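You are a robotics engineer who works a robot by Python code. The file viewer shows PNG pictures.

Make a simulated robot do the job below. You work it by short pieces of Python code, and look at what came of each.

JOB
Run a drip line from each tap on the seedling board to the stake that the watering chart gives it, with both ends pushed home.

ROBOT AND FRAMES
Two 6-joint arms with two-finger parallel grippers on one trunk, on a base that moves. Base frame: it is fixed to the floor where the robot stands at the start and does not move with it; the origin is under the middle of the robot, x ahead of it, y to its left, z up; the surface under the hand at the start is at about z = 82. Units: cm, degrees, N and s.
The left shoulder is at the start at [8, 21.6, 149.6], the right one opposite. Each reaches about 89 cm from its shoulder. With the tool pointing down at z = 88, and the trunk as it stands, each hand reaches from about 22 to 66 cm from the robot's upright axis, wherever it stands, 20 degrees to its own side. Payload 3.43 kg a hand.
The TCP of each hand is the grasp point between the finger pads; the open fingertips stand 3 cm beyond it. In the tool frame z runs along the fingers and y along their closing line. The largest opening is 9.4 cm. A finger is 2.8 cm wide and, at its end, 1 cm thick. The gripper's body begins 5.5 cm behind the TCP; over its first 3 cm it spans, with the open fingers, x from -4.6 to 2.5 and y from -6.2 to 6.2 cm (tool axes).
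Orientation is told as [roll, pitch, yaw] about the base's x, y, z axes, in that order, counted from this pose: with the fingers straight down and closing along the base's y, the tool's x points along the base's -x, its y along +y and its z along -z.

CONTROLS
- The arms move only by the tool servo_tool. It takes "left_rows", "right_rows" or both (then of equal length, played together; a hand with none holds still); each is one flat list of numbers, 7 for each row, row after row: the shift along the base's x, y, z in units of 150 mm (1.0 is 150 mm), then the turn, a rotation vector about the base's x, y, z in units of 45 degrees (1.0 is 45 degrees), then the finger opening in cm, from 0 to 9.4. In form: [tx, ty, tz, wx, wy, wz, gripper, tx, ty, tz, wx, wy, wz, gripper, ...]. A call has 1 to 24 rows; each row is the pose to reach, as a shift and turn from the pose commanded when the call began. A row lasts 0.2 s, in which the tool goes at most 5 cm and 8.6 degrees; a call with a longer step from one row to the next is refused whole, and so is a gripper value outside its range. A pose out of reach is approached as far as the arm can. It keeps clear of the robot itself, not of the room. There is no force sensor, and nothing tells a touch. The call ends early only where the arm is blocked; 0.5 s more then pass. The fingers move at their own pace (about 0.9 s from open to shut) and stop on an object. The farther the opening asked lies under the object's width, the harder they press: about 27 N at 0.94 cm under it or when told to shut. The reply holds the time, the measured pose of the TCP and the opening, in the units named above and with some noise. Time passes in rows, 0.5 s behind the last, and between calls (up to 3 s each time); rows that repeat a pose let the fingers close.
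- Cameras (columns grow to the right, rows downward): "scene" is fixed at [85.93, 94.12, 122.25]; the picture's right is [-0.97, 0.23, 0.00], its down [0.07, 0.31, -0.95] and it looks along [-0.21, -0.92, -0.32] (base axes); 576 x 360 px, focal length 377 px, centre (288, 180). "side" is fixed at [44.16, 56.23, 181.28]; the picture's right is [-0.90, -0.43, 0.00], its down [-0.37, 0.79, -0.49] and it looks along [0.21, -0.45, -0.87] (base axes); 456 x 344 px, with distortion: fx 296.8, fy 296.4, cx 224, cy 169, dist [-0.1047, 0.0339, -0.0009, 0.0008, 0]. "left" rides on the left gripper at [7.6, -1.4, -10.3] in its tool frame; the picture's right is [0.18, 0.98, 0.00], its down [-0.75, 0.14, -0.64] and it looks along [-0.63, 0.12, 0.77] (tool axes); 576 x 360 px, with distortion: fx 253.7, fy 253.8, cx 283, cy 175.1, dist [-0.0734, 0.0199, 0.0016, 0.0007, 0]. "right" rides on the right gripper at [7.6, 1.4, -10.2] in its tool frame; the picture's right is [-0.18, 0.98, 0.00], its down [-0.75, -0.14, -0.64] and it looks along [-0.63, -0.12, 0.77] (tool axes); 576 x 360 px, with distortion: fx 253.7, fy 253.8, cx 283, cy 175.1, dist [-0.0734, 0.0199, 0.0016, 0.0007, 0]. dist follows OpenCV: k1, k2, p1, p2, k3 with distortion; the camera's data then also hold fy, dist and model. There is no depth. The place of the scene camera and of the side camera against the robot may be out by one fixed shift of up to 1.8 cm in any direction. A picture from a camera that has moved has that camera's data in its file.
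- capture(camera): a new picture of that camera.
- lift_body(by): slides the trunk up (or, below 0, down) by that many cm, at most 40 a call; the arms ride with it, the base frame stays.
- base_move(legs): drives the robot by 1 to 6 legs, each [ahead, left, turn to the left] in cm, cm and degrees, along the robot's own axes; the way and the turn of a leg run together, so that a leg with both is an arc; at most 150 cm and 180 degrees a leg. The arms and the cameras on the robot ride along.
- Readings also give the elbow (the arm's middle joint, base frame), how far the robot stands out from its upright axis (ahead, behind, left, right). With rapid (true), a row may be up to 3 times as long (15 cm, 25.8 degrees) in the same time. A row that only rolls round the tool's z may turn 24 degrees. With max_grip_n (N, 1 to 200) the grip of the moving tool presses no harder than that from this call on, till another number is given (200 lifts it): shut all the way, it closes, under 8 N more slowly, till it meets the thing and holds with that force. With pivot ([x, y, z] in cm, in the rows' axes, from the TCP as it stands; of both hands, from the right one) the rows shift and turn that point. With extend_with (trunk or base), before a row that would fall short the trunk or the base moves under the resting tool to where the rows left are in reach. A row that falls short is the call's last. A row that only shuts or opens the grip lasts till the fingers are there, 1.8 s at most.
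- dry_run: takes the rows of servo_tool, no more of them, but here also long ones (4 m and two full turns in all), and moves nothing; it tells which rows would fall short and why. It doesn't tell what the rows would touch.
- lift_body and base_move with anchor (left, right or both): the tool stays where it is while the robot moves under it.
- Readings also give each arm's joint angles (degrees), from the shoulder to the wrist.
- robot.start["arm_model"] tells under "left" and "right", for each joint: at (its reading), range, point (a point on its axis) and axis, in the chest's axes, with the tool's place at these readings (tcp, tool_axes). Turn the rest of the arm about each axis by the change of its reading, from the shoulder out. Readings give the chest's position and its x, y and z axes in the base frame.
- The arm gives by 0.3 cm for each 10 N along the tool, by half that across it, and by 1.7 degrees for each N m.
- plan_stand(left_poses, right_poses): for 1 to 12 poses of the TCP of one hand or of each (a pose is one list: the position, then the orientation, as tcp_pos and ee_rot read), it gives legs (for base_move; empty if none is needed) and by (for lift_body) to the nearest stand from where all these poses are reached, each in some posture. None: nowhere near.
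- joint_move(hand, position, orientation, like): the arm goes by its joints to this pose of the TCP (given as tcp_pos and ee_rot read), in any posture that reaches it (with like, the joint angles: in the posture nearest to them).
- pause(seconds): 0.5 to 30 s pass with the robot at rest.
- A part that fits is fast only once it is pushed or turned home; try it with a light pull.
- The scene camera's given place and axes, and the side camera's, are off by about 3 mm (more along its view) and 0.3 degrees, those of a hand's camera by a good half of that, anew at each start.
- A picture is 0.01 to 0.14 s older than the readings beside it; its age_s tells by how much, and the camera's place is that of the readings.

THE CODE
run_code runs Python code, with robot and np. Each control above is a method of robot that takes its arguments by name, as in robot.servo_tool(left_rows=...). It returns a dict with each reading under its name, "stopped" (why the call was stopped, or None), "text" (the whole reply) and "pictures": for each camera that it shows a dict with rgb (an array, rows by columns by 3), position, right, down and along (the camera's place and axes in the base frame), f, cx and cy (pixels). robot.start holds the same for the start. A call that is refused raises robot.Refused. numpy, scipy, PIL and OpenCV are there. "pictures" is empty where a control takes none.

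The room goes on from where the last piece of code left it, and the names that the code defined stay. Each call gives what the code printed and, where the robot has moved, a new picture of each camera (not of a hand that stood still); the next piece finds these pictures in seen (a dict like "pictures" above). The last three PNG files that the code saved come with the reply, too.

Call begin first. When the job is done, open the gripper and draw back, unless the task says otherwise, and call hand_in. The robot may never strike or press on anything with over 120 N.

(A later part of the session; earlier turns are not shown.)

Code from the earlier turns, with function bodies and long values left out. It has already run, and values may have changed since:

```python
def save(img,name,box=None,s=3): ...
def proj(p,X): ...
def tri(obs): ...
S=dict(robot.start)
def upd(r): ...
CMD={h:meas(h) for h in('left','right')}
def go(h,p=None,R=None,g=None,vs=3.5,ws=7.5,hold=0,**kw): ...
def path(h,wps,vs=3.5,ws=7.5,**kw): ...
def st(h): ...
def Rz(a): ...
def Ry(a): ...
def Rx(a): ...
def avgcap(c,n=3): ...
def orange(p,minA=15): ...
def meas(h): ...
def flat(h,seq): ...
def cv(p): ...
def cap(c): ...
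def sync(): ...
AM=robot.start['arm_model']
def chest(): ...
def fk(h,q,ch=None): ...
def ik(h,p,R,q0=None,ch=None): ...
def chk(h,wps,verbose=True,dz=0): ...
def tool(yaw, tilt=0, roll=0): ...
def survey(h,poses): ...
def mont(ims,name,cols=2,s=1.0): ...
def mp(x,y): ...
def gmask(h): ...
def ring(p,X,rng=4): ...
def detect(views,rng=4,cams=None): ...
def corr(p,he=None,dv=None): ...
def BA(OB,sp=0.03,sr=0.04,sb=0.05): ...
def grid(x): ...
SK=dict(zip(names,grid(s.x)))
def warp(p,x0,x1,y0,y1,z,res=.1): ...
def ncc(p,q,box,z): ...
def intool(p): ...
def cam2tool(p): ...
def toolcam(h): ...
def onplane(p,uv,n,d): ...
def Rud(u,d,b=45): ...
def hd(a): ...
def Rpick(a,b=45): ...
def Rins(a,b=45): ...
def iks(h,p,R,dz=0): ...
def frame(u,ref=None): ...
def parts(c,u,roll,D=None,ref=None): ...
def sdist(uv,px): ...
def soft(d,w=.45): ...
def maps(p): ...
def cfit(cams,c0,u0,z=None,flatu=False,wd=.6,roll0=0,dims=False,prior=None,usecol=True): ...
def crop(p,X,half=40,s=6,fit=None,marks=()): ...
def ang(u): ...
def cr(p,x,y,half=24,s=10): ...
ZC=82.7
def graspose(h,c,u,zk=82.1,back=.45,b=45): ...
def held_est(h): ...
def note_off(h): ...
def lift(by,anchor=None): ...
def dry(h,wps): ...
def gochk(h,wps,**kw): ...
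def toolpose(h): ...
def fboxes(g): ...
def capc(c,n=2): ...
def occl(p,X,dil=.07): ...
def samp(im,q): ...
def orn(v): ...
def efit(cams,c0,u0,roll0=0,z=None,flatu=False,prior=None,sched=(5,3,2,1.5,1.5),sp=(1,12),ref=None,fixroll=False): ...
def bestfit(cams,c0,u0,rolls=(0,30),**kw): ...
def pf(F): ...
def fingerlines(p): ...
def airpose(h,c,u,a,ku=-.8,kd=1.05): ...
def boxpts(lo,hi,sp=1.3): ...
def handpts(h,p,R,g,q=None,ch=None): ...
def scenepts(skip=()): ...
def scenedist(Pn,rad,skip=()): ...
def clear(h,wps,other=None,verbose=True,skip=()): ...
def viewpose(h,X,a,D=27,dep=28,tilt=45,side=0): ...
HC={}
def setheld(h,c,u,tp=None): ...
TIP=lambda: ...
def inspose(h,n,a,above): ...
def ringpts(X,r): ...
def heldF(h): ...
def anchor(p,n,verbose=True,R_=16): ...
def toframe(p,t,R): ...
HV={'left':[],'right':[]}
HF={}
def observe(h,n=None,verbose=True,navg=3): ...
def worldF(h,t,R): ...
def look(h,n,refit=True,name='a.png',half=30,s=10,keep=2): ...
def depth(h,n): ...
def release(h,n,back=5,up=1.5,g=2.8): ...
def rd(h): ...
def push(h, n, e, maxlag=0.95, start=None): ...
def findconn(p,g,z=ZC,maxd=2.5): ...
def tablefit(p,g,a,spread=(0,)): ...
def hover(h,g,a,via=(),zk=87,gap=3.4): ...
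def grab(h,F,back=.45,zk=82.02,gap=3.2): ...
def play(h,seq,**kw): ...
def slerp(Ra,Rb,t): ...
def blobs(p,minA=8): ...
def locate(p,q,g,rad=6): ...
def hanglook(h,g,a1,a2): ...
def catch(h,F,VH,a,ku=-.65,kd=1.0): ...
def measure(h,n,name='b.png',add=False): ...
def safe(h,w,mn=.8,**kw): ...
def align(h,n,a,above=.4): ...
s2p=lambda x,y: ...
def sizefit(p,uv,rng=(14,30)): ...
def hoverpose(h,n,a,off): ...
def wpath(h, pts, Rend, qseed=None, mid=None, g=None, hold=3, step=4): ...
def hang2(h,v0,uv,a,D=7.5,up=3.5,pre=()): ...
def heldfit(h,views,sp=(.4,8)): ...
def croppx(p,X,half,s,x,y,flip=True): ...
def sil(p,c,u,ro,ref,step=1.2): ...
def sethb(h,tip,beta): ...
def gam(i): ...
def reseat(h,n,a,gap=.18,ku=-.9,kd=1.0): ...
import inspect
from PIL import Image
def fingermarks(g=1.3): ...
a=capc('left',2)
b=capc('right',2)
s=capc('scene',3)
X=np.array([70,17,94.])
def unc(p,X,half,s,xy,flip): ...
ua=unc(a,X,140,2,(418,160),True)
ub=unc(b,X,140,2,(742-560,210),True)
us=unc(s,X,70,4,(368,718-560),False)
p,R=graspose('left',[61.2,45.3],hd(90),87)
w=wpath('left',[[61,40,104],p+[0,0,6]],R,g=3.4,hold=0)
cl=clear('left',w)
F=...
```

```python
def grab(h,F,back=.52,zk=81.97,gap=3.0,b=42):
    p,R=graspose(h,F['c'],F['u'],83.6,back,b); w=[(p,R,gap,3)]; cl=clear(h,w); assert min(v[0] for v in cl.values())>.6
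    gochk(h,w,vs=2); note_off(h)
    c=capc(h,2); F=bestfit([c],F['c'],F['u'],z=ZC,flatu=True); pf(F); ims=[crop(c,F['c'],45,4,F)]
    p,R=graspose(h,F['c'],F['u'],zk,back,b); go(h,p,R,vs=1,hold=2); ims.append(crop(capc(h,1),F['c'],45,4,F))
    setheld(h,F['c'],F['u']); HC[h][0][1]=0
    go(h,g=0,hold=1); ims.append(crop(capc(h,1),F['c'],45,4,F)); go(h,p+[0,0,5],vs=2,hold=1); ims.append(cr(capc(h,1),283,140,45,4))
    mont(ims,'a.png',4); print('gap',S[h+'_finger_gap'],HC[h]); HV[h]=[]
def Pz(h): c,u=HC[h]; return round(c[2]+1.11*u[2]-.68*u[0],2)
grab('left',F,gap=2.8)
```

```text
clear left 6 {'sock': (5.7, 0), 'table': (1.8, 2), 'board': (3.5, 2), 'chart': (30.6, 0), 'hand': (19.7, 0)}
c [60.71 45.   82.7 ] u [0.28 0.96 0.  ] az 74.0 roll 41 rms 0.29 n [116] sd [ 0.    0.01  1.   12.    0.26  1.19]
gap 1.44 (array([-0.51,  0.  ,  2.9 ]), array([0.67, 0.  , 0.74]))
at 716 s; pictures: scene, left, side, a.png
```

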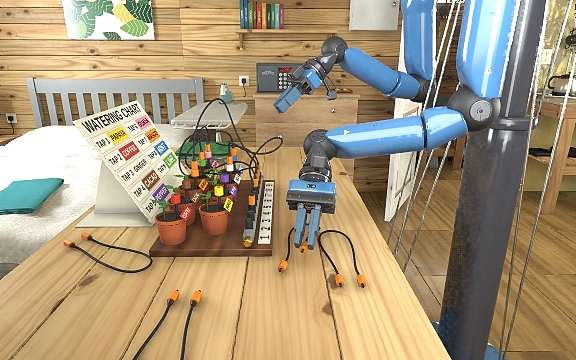

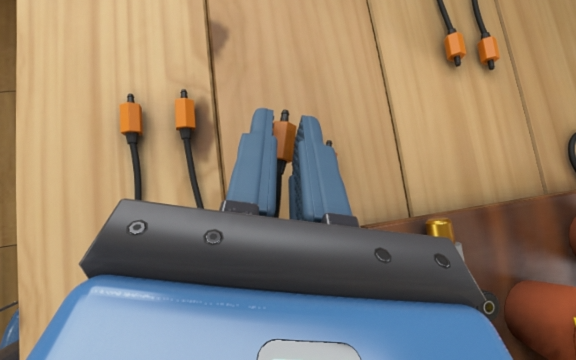

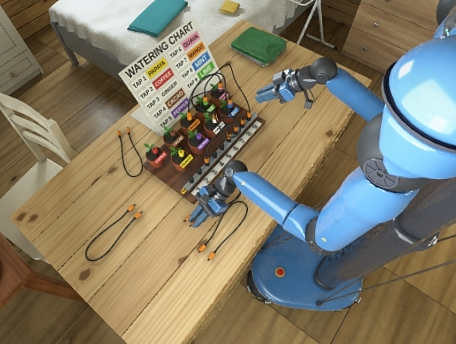

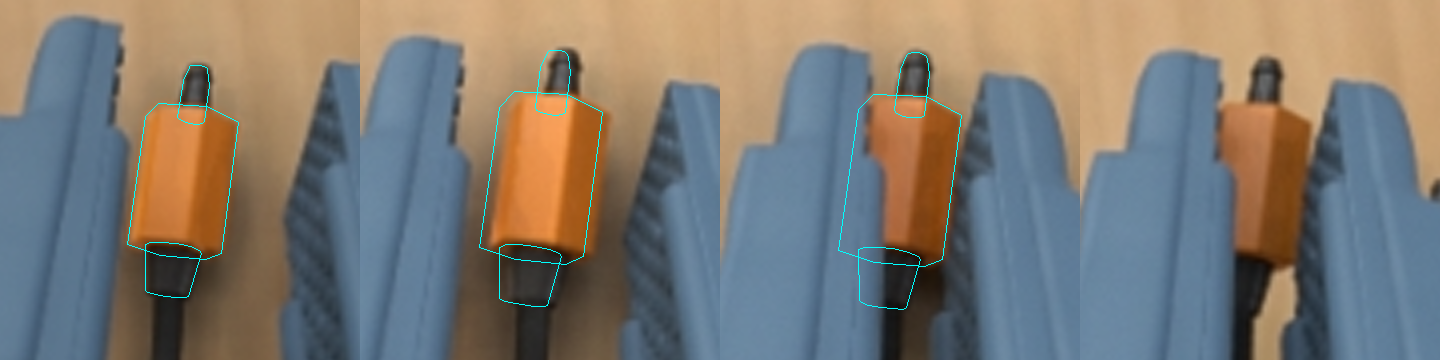

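```python
safe('right',[([60,-8,110],Rins(40),5),([63,-18,102],Rins(60),5,1)])
w=wpath('left',[[58,40,100],[57,32,120]],Rins(-25),hold=1); chk('left',w); cl=clear('left',w); print(dry('left',w)['text'][:200])
```

```text
clear right 12 {'sock': (16.6, 0), 'table': (17.1, 10), 'board': (17.4, 10), 'chart': (32.0, 10), 'hand': (20.4, 0)}
Traceback (most recent call last):
  File "code155", line 2, in <module>
    w=wpath('left',[[58,40,100],[57,32,120]],Rins(-25),hold=1); chk('left',w); cl=clear('left',w); print(dry('left',w)['text'][:200])
  File "code80", line 5, in wpath
    sols=[s for s in iks(h,pe+OFF[h],Rend) if s[1]>0 and s[0][5]<0]; qe=np.array(sols[0][0]) if qseed is None else qseed
                                                                                 ~~~~^^^
IndexError: list index out of range
at 718 s; pictures: scene, right, side
```

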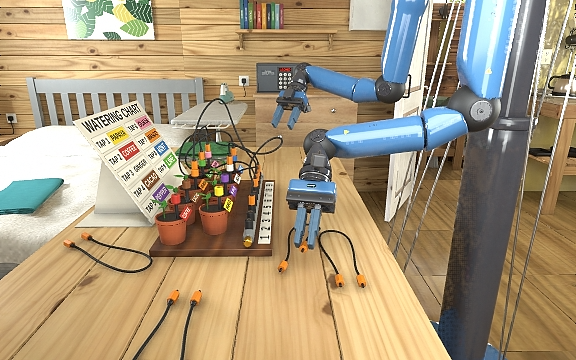

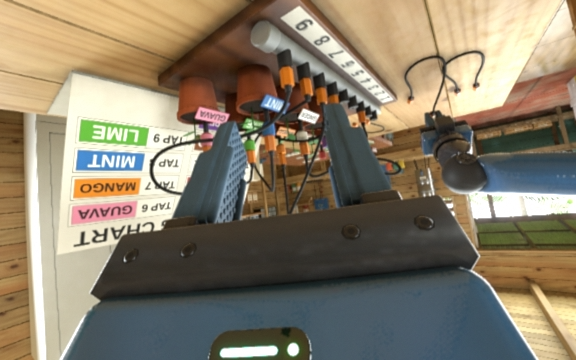

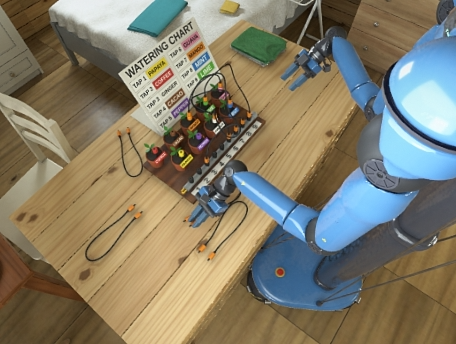

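```python
w=wpath('left',[[58,38,101],[57,22,114],[57.5,7,124.3]],Rins(-25),hold=1); chk('left',w); cl=clear('left',w); print(dry('left',w)['text'][:200]); print(len(w))
```

```text
chk left n 16 worst margin 2.6 (12, array([ -45.,   -5.,    0.,  144.,  -22., -101.,   -4.])) end q [ -49.    6.    0.  143.  -17. -106.   13.] elbow z 112.8 jump 8
clear left 25 {'sock': (8.8, 0), 'table': (6.9, 0), 'board': (7.8, 0), 'chart': (33.0, 0), 'hand': (17.7, 23)}
every row is in reach
12
at 718 s; pictures: scene, side
```

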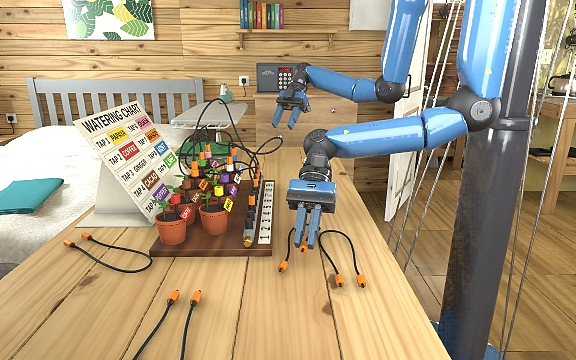

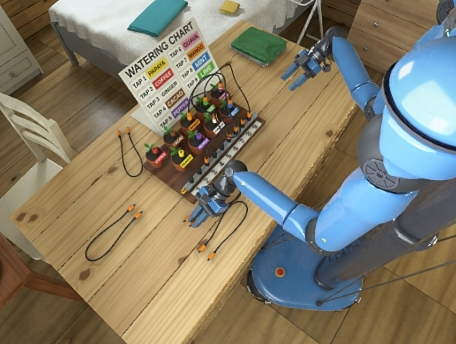

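```python
gochk('left',w[:6]); s=capc('scene',2); save(crop(s,np.array([58,28,92.]),90,4),'a.png',None,1)
```

```text
at 721 s; pictures: scene, left, side, a.png
```

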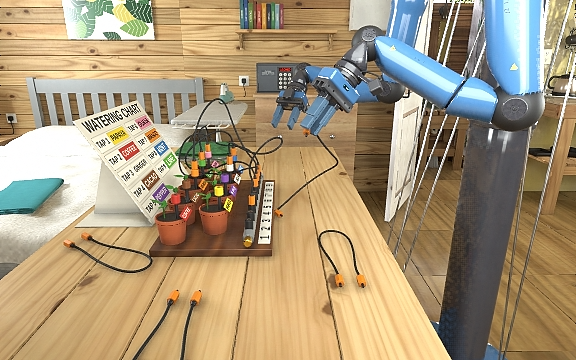

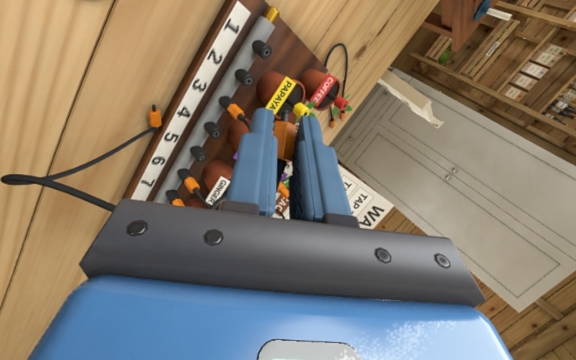

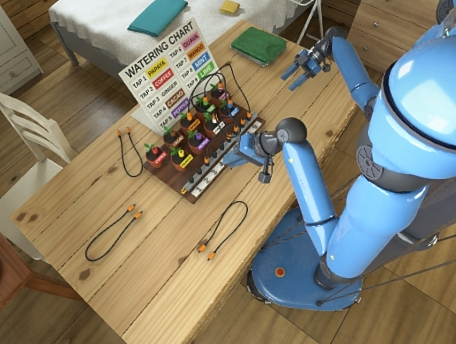

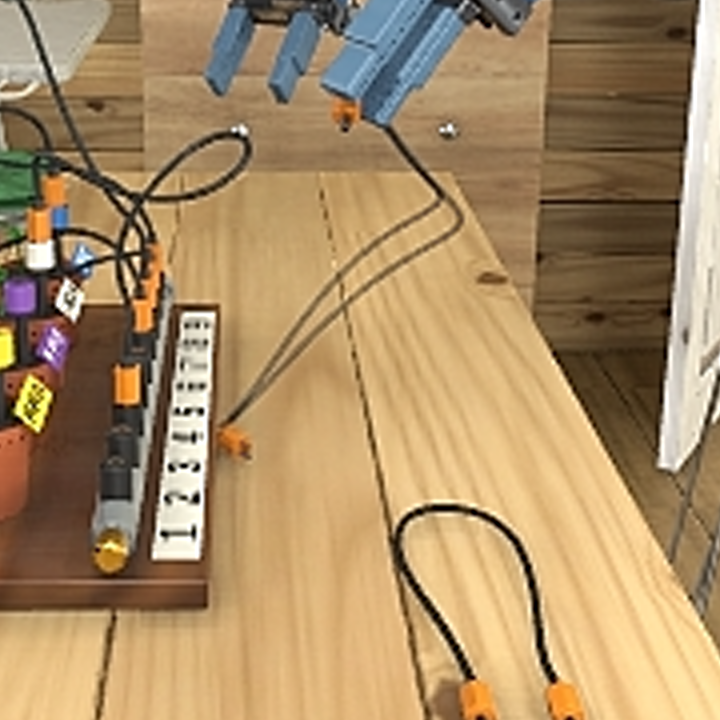

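```python
gochk('left',w[6:],vs=2.5); note_off('left'); upd(robot.pause(seconds=4))
s=capc('scene',2); b=capc('right',2)
save(crop(s,np.array([58,7,104.]),90,4),'a.png',None,1)
```

```text
at 732 s; pictures: scene, left, side, a.png
```

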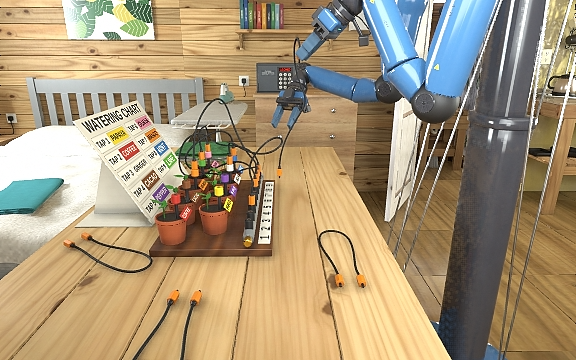

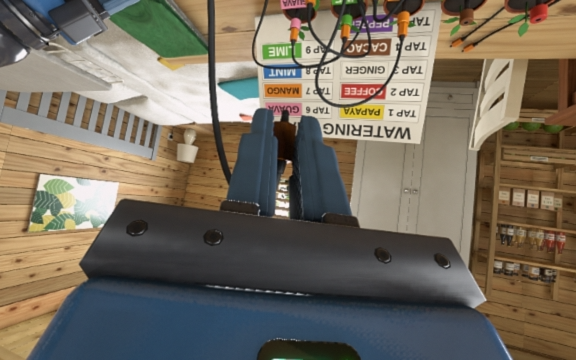

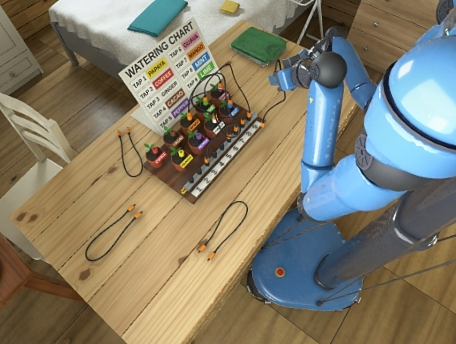

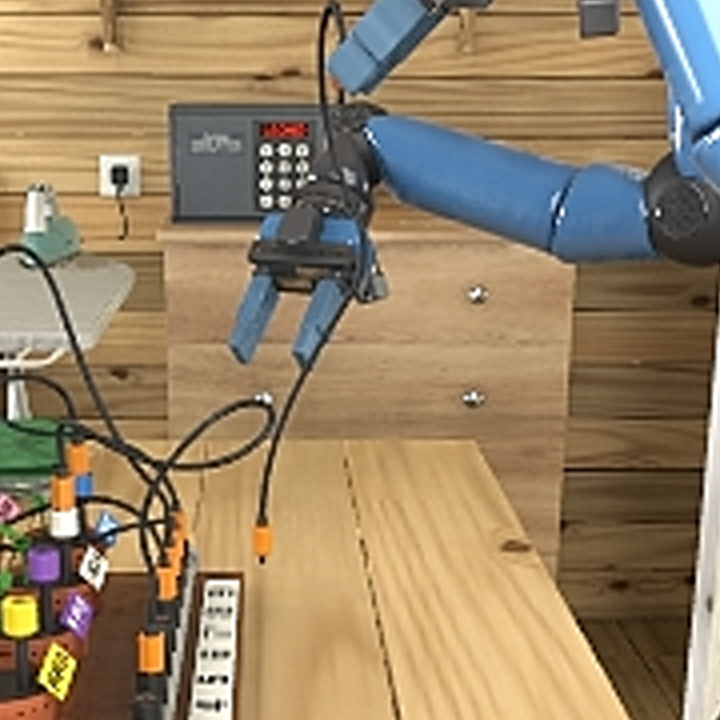

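```python
d=capc('side',2)
print(tri([(s,np.array([280,173.])),(d,np.array([262,125.]))]))
Image.fromarray(np.uint8(b['rgb'][::-1,::-1])).resize((1152,720),Image.LANCZOS).save('b.png')
```

```text
(array([64.69, -2.99, 87.51]), [array([-0.1, -0. ]), array([0.1, 0.1])])
at 735 s; pictures: b.png
```

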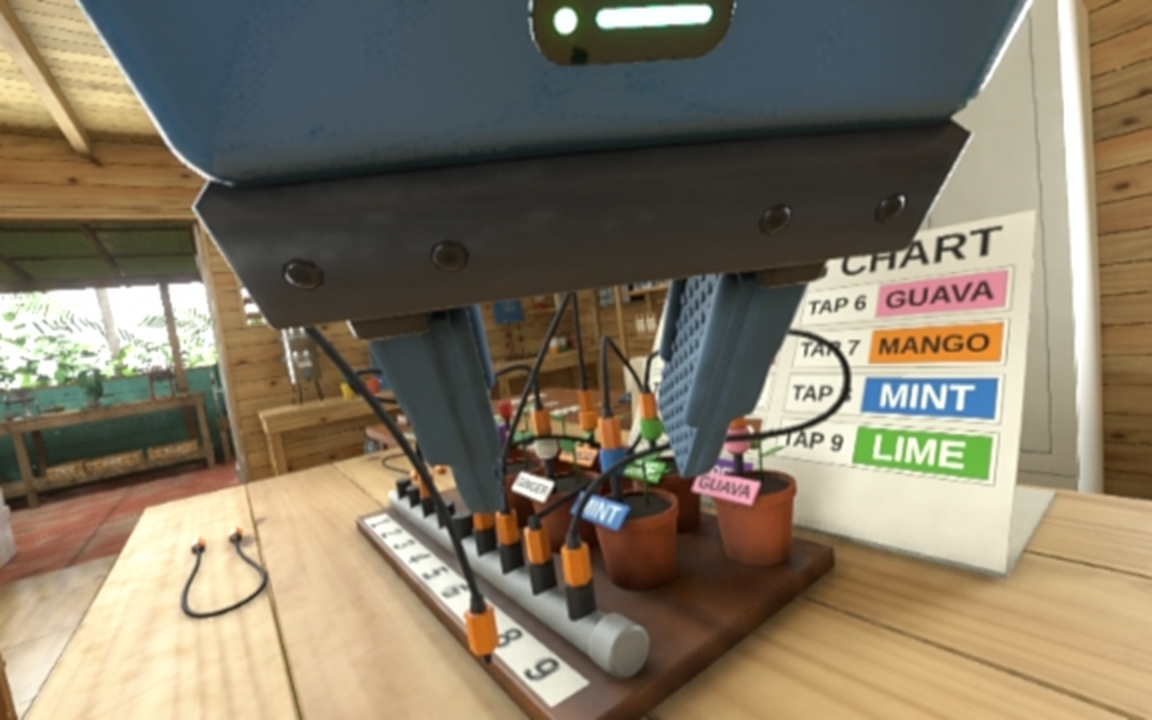

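```python
F,VH=hanglook('right',np.array([64.7,-3,87.5]),60,60)
```

```text
[(np.float64(0.28), array([64.9 , -2.12, 87.6 ]), array([3.6, 3.8]))]
clear right 10 {'sock': (6.3, 6), 'table': (5.6, 6), 'board': (3.9, 6), 'chart': (28.6, 6), 'hand': (17.7, 0)}
c [64.83 -2.44 87.88] u [ 0.01  0.02 -1.  ] az 58.5 roll 8 rms 0.55 n [63, 95, 21] sd [0.02 0.04 0.02 0.74 1.15 2.46]
at 740 s; pictures: scene, right, side, a.png
```

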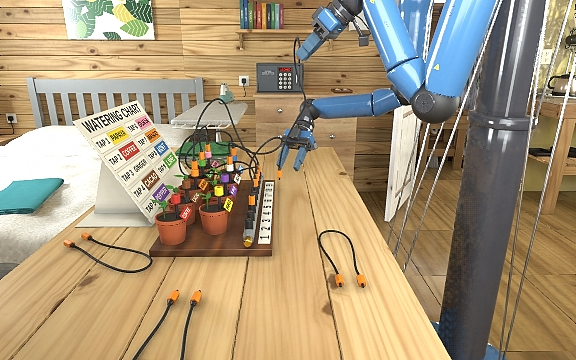

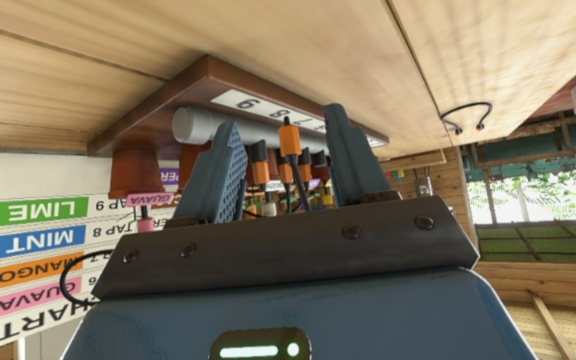

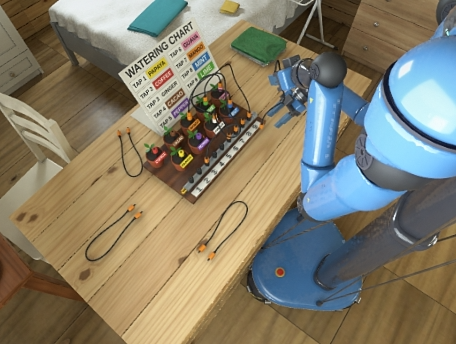

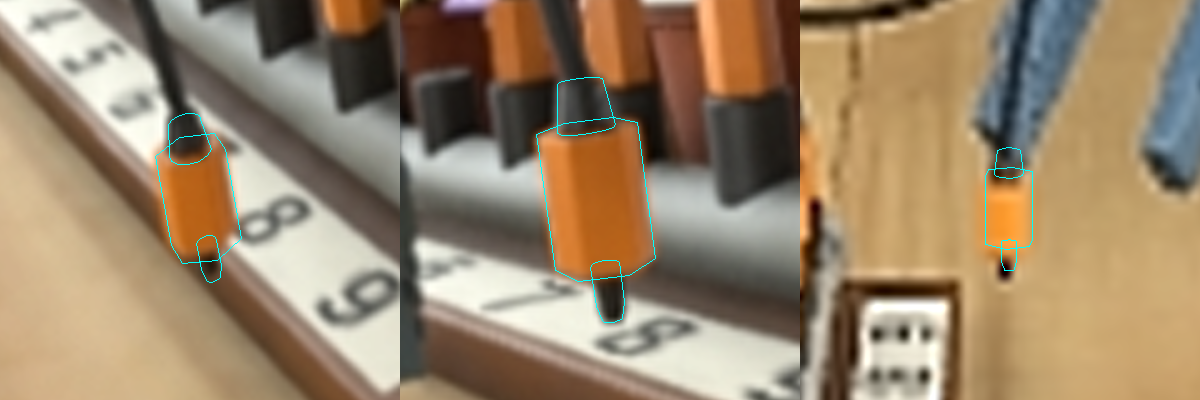

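```python
catch('right',F,VH,60,ku=-.72)
```

```text
clear right 7 {'sock': (3.1, 3), 'table': (4.6, 0), 'board': (2.9, 3), 'chart': (26.7, 3), 'hand': (17.8, 3)}
c [64.92 -2.27 87.9 ] u [ 0.  0. -1.] az 87.6 roll -2 rms 0.58 n [60, 94, 119, 20] sd [0.02 0.03 0.02 0.56 0.8  2.03]
gap 1.26 (array([-0.18, -0.  ,  2.8 ]), array([0.71, 0.  , 0.71]))
at 744 s; pictures: scene, right, side, a.png
```

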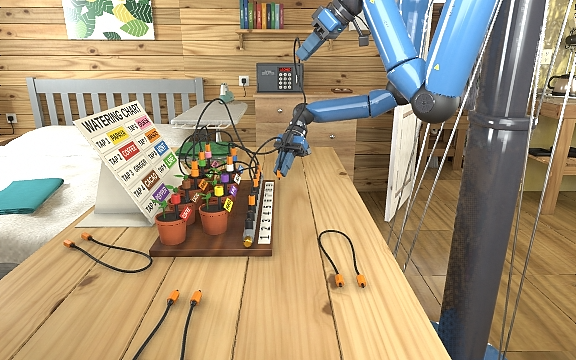

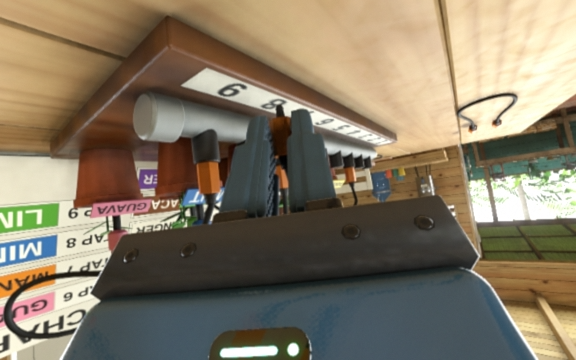

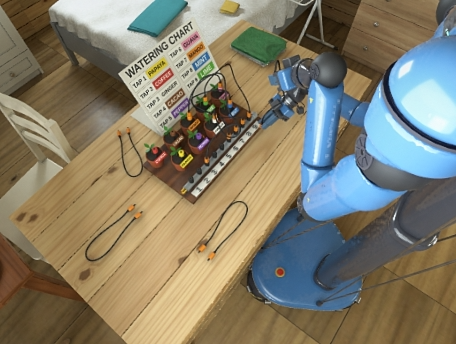

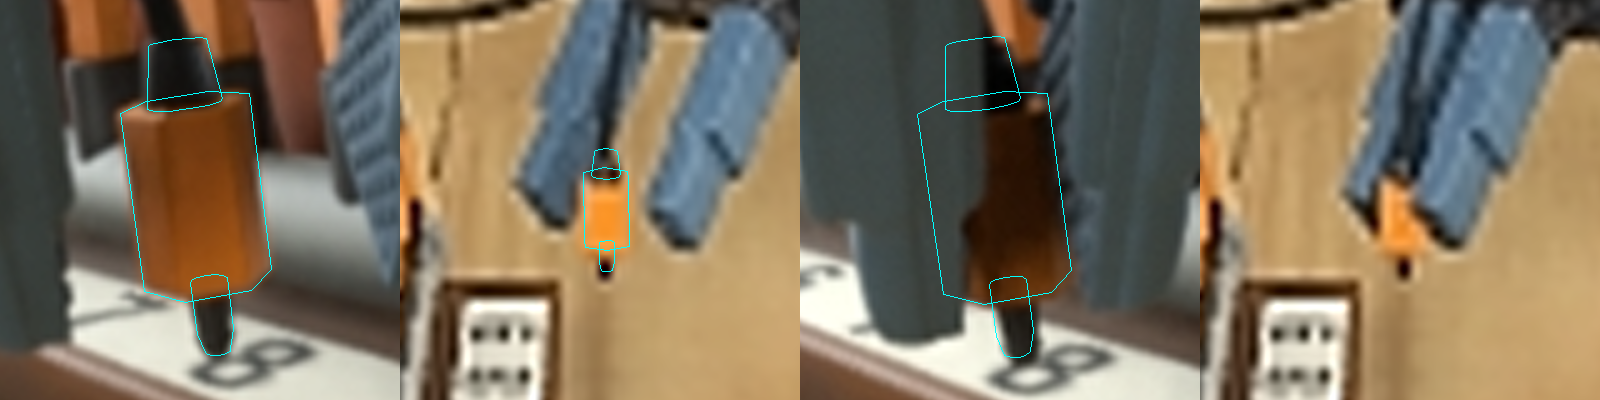

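```python
pv,Rv=viewpose('left',SK['T4']+[0,0,1],-72,27,26); ph,Rh=hoverpose('right','T4',48,[-5,0,1.5]); print(pv,ph)
safe('right',[([61,0,94],Rins(55),None,0)])
safe('left',[([60,20,114],Rins(-48),None,0)])
safe('right',[([60,8,94],Rins(52),None,0)])
safe('left',[([63,31,104],Rins(-66),None),(pv,Rv,None,1)])
s=capc('scene',2); save(crop(s,np.array([64,17,98.]),90,4),'a.png',None,1)
```

```text
[69.63 30.88 99.02] [65.5  17.75 93.41]
clear right 3 {'sock': (5.3, 0), 'table': (6.2, 0), 'board': (4.5, 0), 'chart': (28.9, 0), 'hand': (16.5, 2)}
clear left 7 {'sock': (22.5, 6), 'table': (29.1, 6), 'board': (27.6, 6), 'chart': (42.7, 6), 'hand': (16.6, 1)}
clear right 4 {'sock': (7.8, 0), 'table': (9.1, 0), 'board': (8.1, 0), 'chart': (31.8, 0), 'hand': (12.8, 3)}
clear left 12 {'sock': (6.0, 10), 'table': (14.1, 10), 'board': (12.3, 10), 'chart': (27.1, 10), 'hand': (12.9, 0)}
at 751 s; pictures: scene, right, left, side, a.png
```

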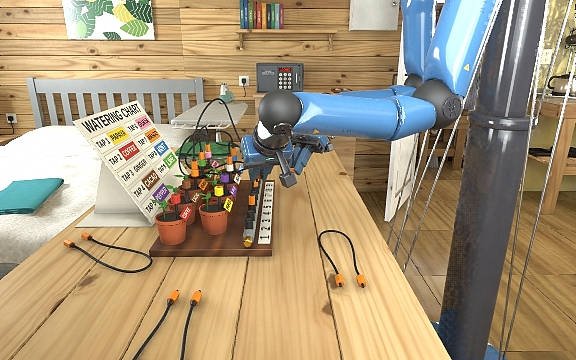

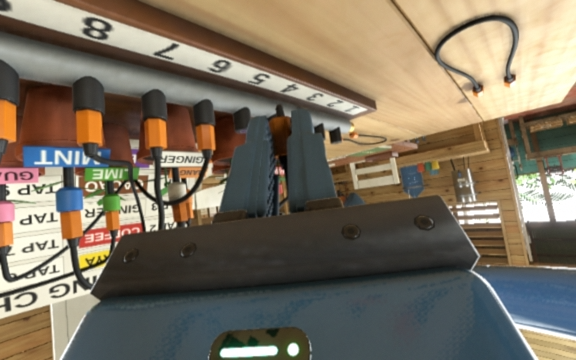

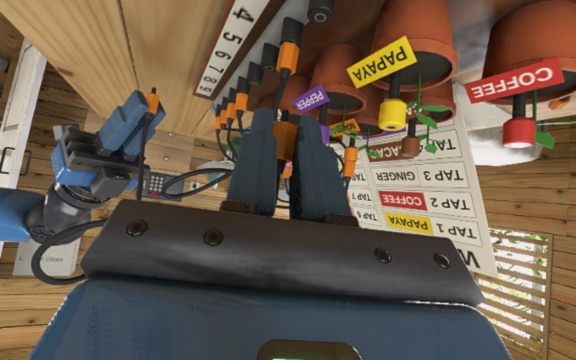

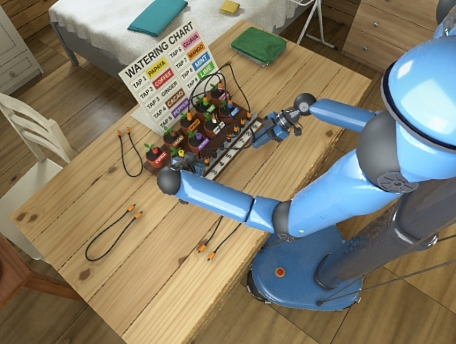

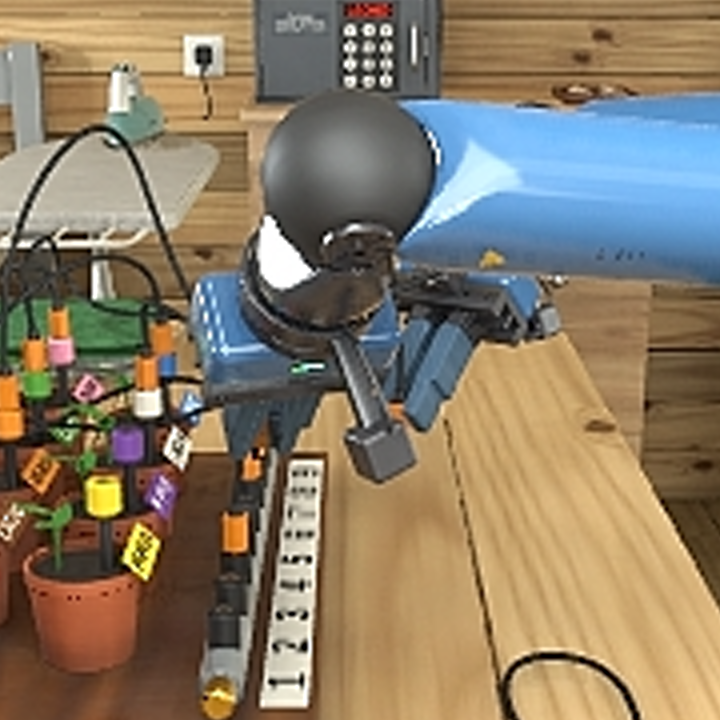

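```python
safe('right',[([61,16,93.4],Rins(50),None),(ph,Rh,None,3)],vs=2)
F=measure('right','T4'); print(Pz('right'))
```

```text
clear right 9 {'sock': (4.9, 5), 'table': (8.5, 3), 'board': (6.7, 5), 'chart': (27.0, 5), 'hand': (9.0, 5)}
anchor right [-0.    0.   -0.01] [('T5', np.float64(0.82), [0.0, -0.0])]
anchor left [ 0.   -0.   -0.01] [('T2', np.float64(0.92), [-0.0, -0.1]), ('T4', np.float64(0.74), [0.1, 0.0]), ('T5', np.float64(0.75), [-0.0, -0.0]), ('yellow', np.float64(0.93), [-0.1, 0.1])]
held right c [-0.33 -0.06  3.08] beta 44.6 uy -0.2 tip [ 1.08 -0.07  4.51] roll -30 rms 0.49 [41, 66] [0.01 0.01 0.01 0.27 0.62 3.67]
3.39
at 754 s; pictures: scene, right, side, b.png
```

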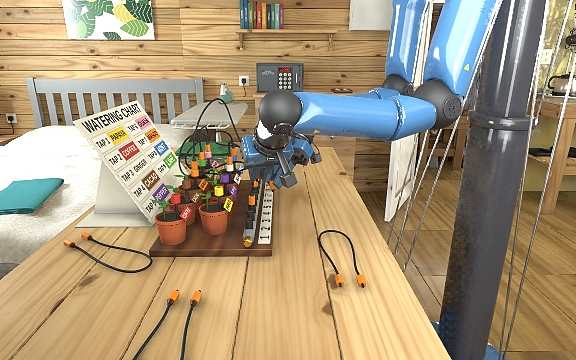

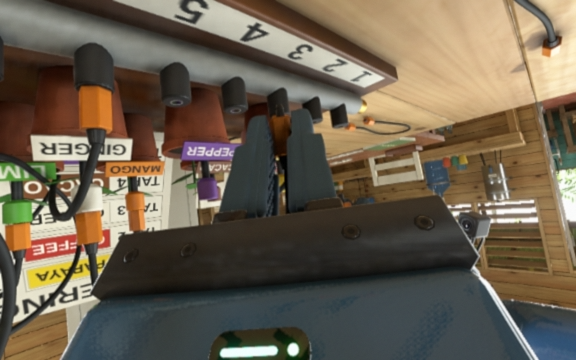

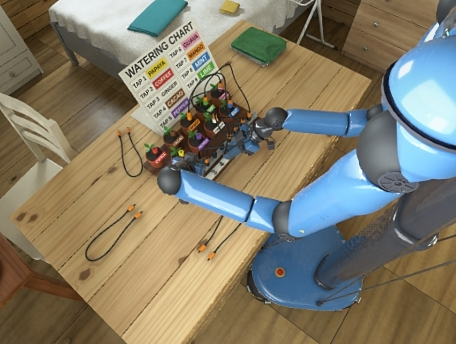

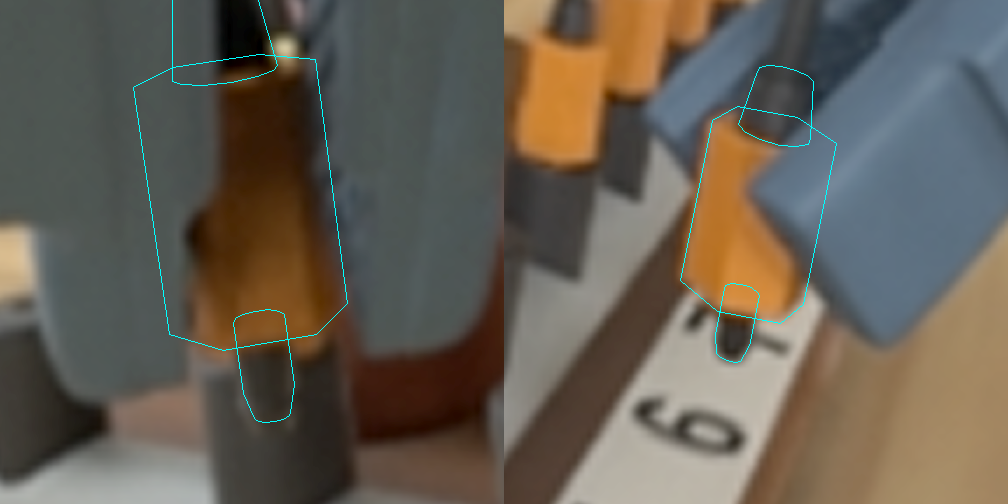

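```python
for a_ in(25,35,45):
    p,R=inspose('right','T4',a_,-1); print(a_); clear('right',[(p+[0,0,2.1],R,None),(p,R,None)],skip=('T4',))
e,W,ab=align('right','T4',38)
```

```text
25
clear right 5 {'sock': (0.8, 4), 'table': (6.1, 4), 'board': (4.3, 4), 'chart': (22.0, 4), 'hand': (4.5, 4)}
35
clear right 3 {'sock': (0.8, 2), 'table': (6.1, 2), 'board': (4.3, 2), 'chart': (21.9, 2), 'hand': (5.7, 2)}
45
clear right 3 {'sock': (0.8, 2), 'table': (6.1, 2), 'board': (4.3, 2), 'chart': (21.7, 2), 'hand': (6.9, 2)}
clear right 6 {'sock': (1.7, 2), 'table': (7.5, 2), 'board': (5.7, 2), 'chart': (22.4, 2), 'hand': (6.2, 2)}
held right c [-0.31 -0.07  3.08] beta 45.2 uy -0.2 tip [ 1.11 -0.07  4.5 ] roll -23 rms 0.55 [44, 46, 62] [0.01 0.01 0.01 0.24 0.54 1.72]
tip-socket [-0.02 -0.01  0.38] axis [-0.1 -0.1] tool-cmd [-0.01  0.01 -0.03] anch 2 2
at 755 s; pictures: scene, right, side, a.png
```

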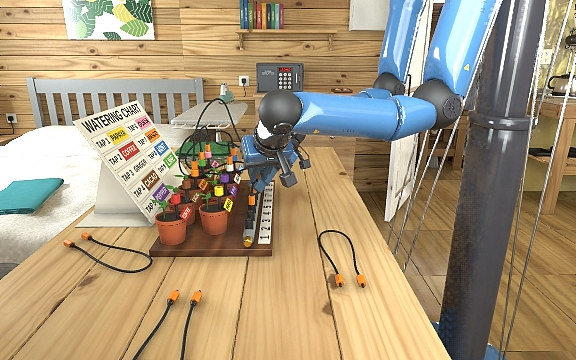

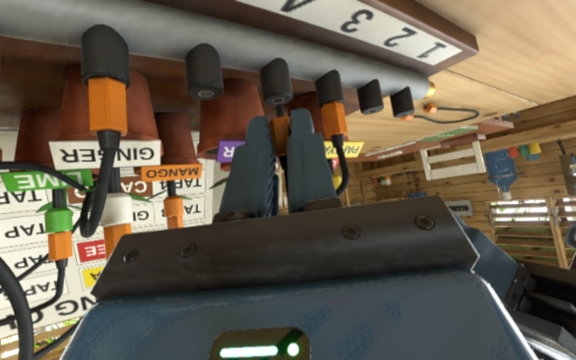

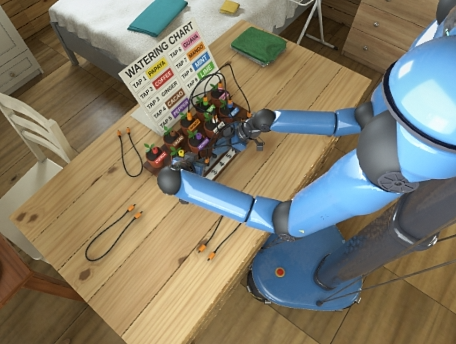

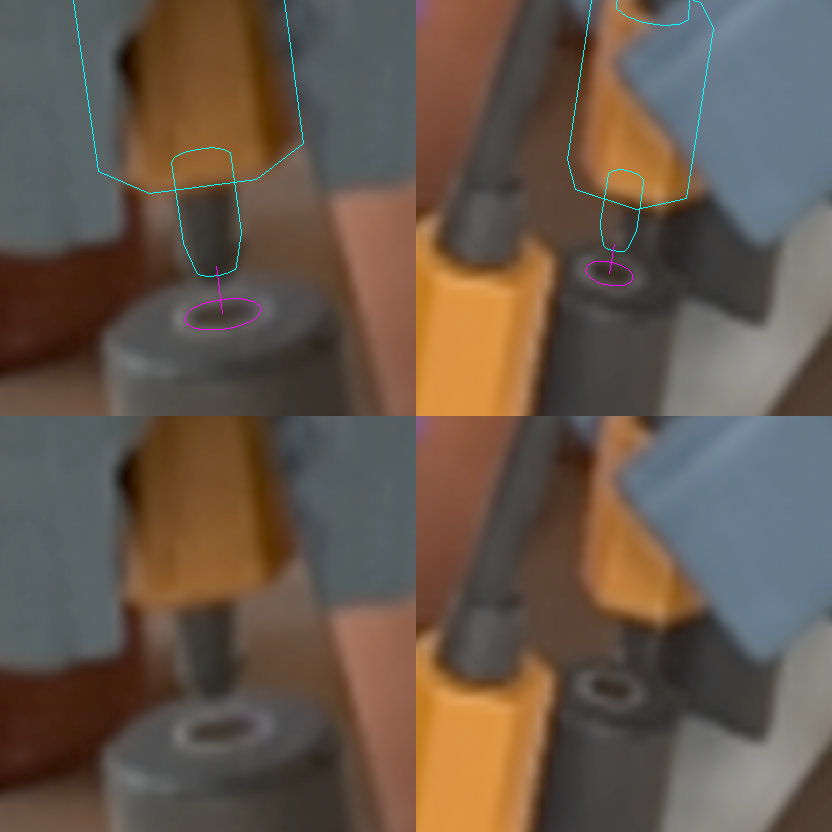

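```python
c_old=HC['right']
a,b,(t,R)=observe('right','T4'); V=[toframe(a,t,R),toframe(b,t,R)]
res=[]
for be,tp in((45,[1.11,-.07,4.5]),(49,[1.25,-.07,4.36]),(46,[1.22,-.07,4.38])):
    sethb('right',tp,be); F=heldfit('right',V,sp=(.3,6)); res.append((F['rms']/np.sqrt(sum(F['n'])),F))
F=min(res,key=lambda r:r[0])[1]; HC['right']=(F['c'],F['u']); HF['right']=F; HV['right']=V
W=worldF('right',t,R); print(W['tip']-SK['T4'],np.degrees(W['u'][:2]))
mk=[ringpts(SK['T4'],.3)]
mont([gam(crop(v,SK['T4']+[0,0,1.6],30,8,W,mk))[::-1,::-1] for v in(a,b)]+[gam(crop(v,SK['T4']+[0,0,1.6],30,8))[::-1,::-1] for v in(a,b)],'a.png',2)
```

```text
anchor right [ 0.02  0.06 -0.  ] [('T2', np.float64(0.7), [-0.3, 0.1]), ('T4', np.float64(0.78), [-0.0, 0.0]), ('T5', np.float64(0.76), [0.4, -0.2])]
anchor left [-0.02 -0.03  0.01] [('T2', np.float64(0.92), [0.1, -0.0]), ('yellow', np.float64(0.93), [-0.2, 0.1])]
held right c [-0.21 -0.05  2.89] beta 47.0 uy -0.1 tip [ 1.26 -0.05  4.26] roll 31 rms 0.34 [45, 43] [0.01 0.01 0.01 0.25 0.7  3.46]
held right c [-0.21 -0.05  2.89] beta 47.1 uy -0.1 tip [ 1.26 -0.05  4.26] roll 31 rms 0.34 [45, 43] [0.01 0.01 0.01 0.25 0.7  3.46]
held right c [-0.21 -0.05  2.89] beta 47.0 uy -0.1 tip [ 1.26 -0.05  4.26] roll 31 rms 0.34 [45, 43] [0.01 0.01 0.01 0.25 0.69 3.46]
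[-0.23 -0.16  0.43] [-1.69 -1.19]
at 755 s; pictures: a.png
```

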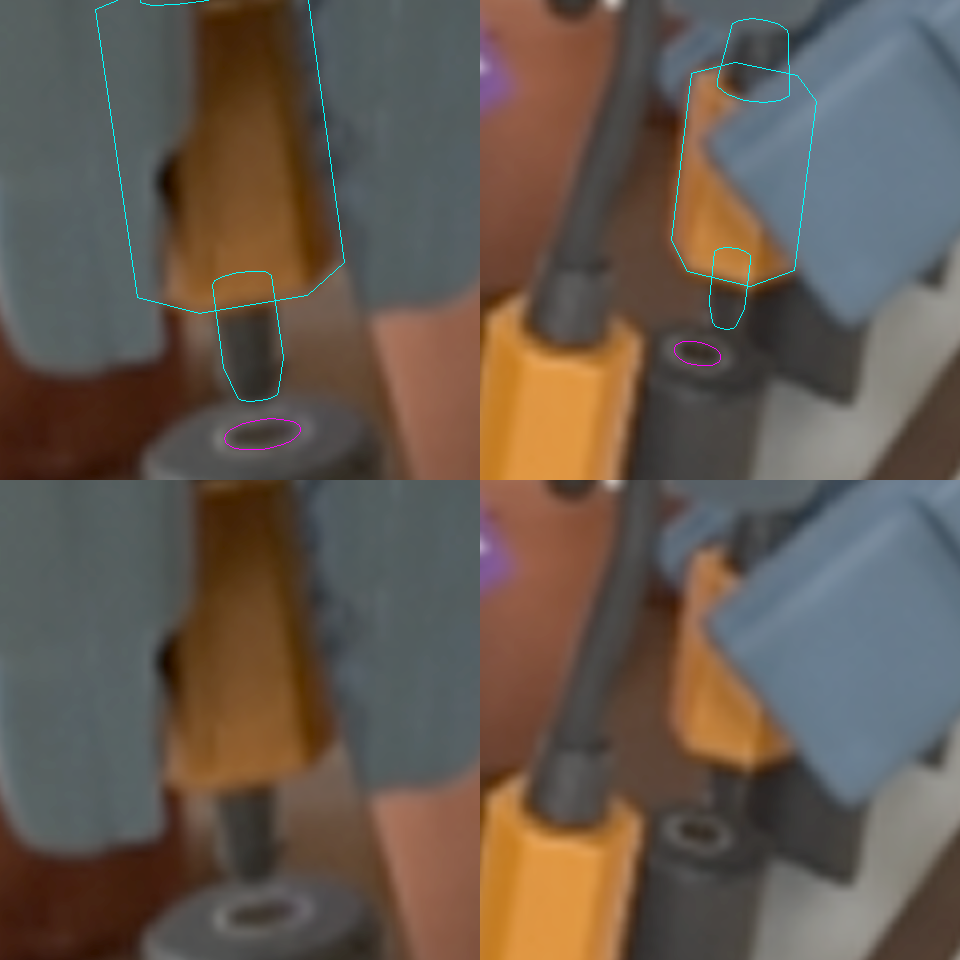

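```python
p,R=inspose('right','T4',38,.4); go('right',p,R,vs=.5,ws=2,hold=3); note_off('right')
e,W,ab=look('right','T4',half=26,s=8)
```

```text
held right c [-0.2  -0.05  2.86] beta 45.8 uy 0.0 tip [ 1.24 -0.05  4.27] roll 29 rms 0.3 [45, 49, 43] [0.01 0.01 0.01 0.22 0.52 2.89]
tip-socket [0.04 0.06 0.33] axis [1.  0.9] tool-cmd [ 0.03  0.05 -0.06] anch 1 2
at 756 s; pictures: scene, side, a.png
```

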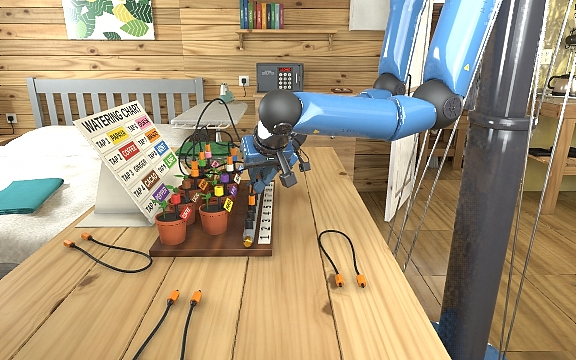

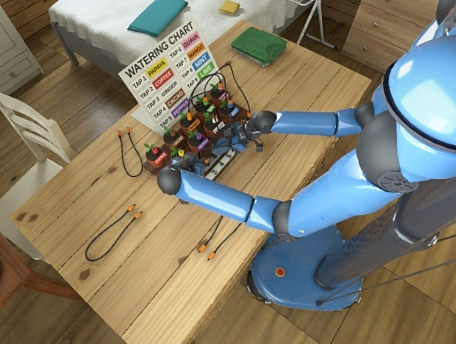

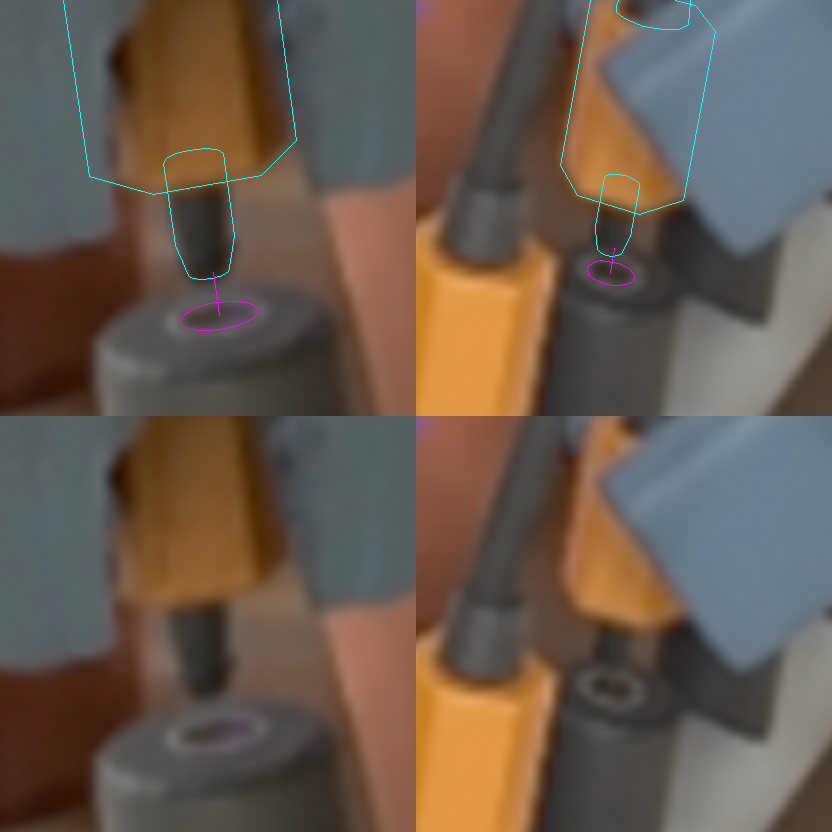

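```python
print(push('right','T4',e))
```

```text
cmd depth 0.55 real 0.34 lag [-0.13 -0.11  0.21] gap 1.26
cmd depth 1.15 real 0.60 lag [-0.05  0.02  0.55] gap 1.26
cmd depth 1.45 real 0.95 lag [-0.04 -0.03  0.5 ] gap 1.26
cmd depth 1.60 real 0.93 lag [-0.04 -0.07  0.67] gap 1.26
cmd depth 0.66 real 0.87 lag [ 0.04  0.01 -0.22] gap 1.26
cmd depth 0.93 real 0.98 lag [ 0.07  0.03 -0.05] gap 1.26
True
at 763 s; pictures: scene, right, side, b.png
```

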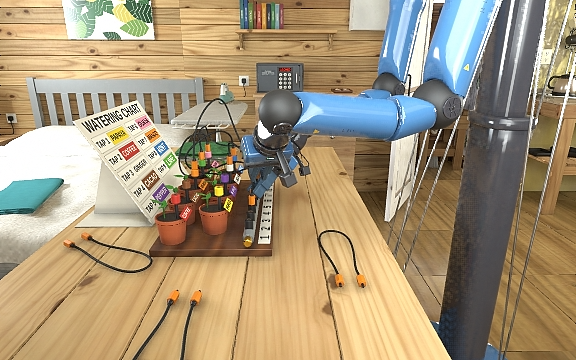

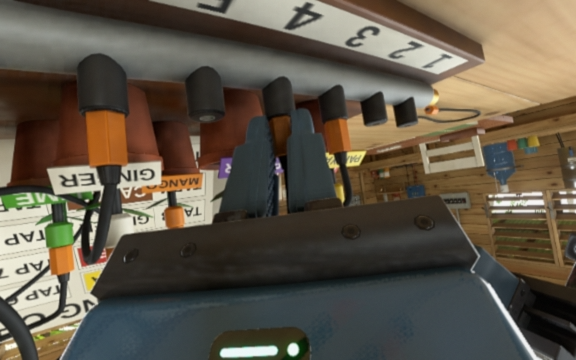

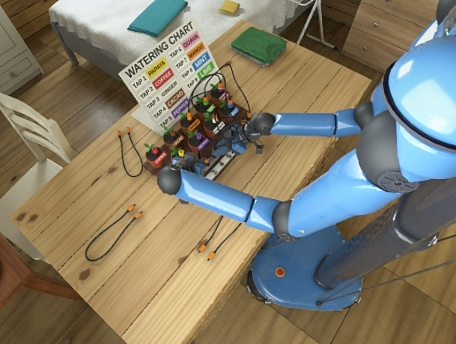

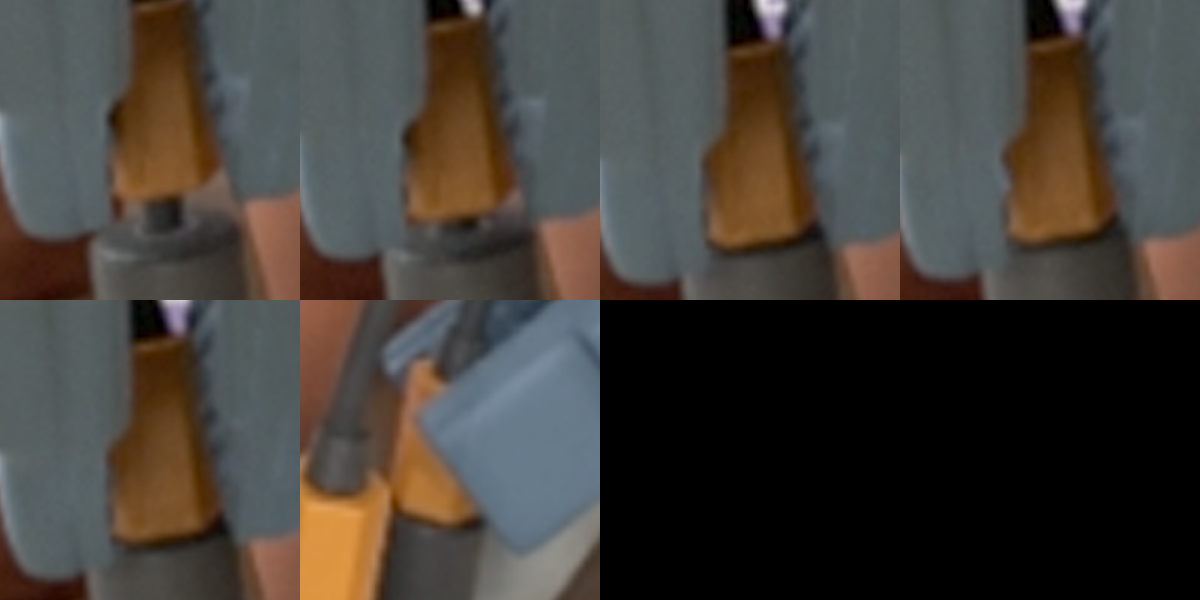

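```python
release('right','T4',5,1.2,2.5)
p,R=CMD['right']; safe('right',[(p+[-7,-5,.5],R,None,2)],vs=2)
a=capc('left',2); b=capc('right',2)
Image.fromarray(np.uint8(gam(a['rgb'])[::-1,::-1])).resize((1152,720),Image.LANCZOS).save('a.png')
Image.fromarray(np.uint8(gam(b['rgb'])[::-1,::-1])).resize((1152,720),Image.LANCZOS).save('b.png')
print(CMD['right'][0],CMD['left'][0])
```

```text
clear right 6 {'sock': (4.3, 0), 'table': (7.5, 0), 'board': (5.7, 0), 'chart': (27.2, 0), 'hand': (12.8, 0)}
[59.18  9.87 92.7 ] [69.63 30.88 99.02]
at 766 s; pictures: scene, right, side, a.png, b.png
```

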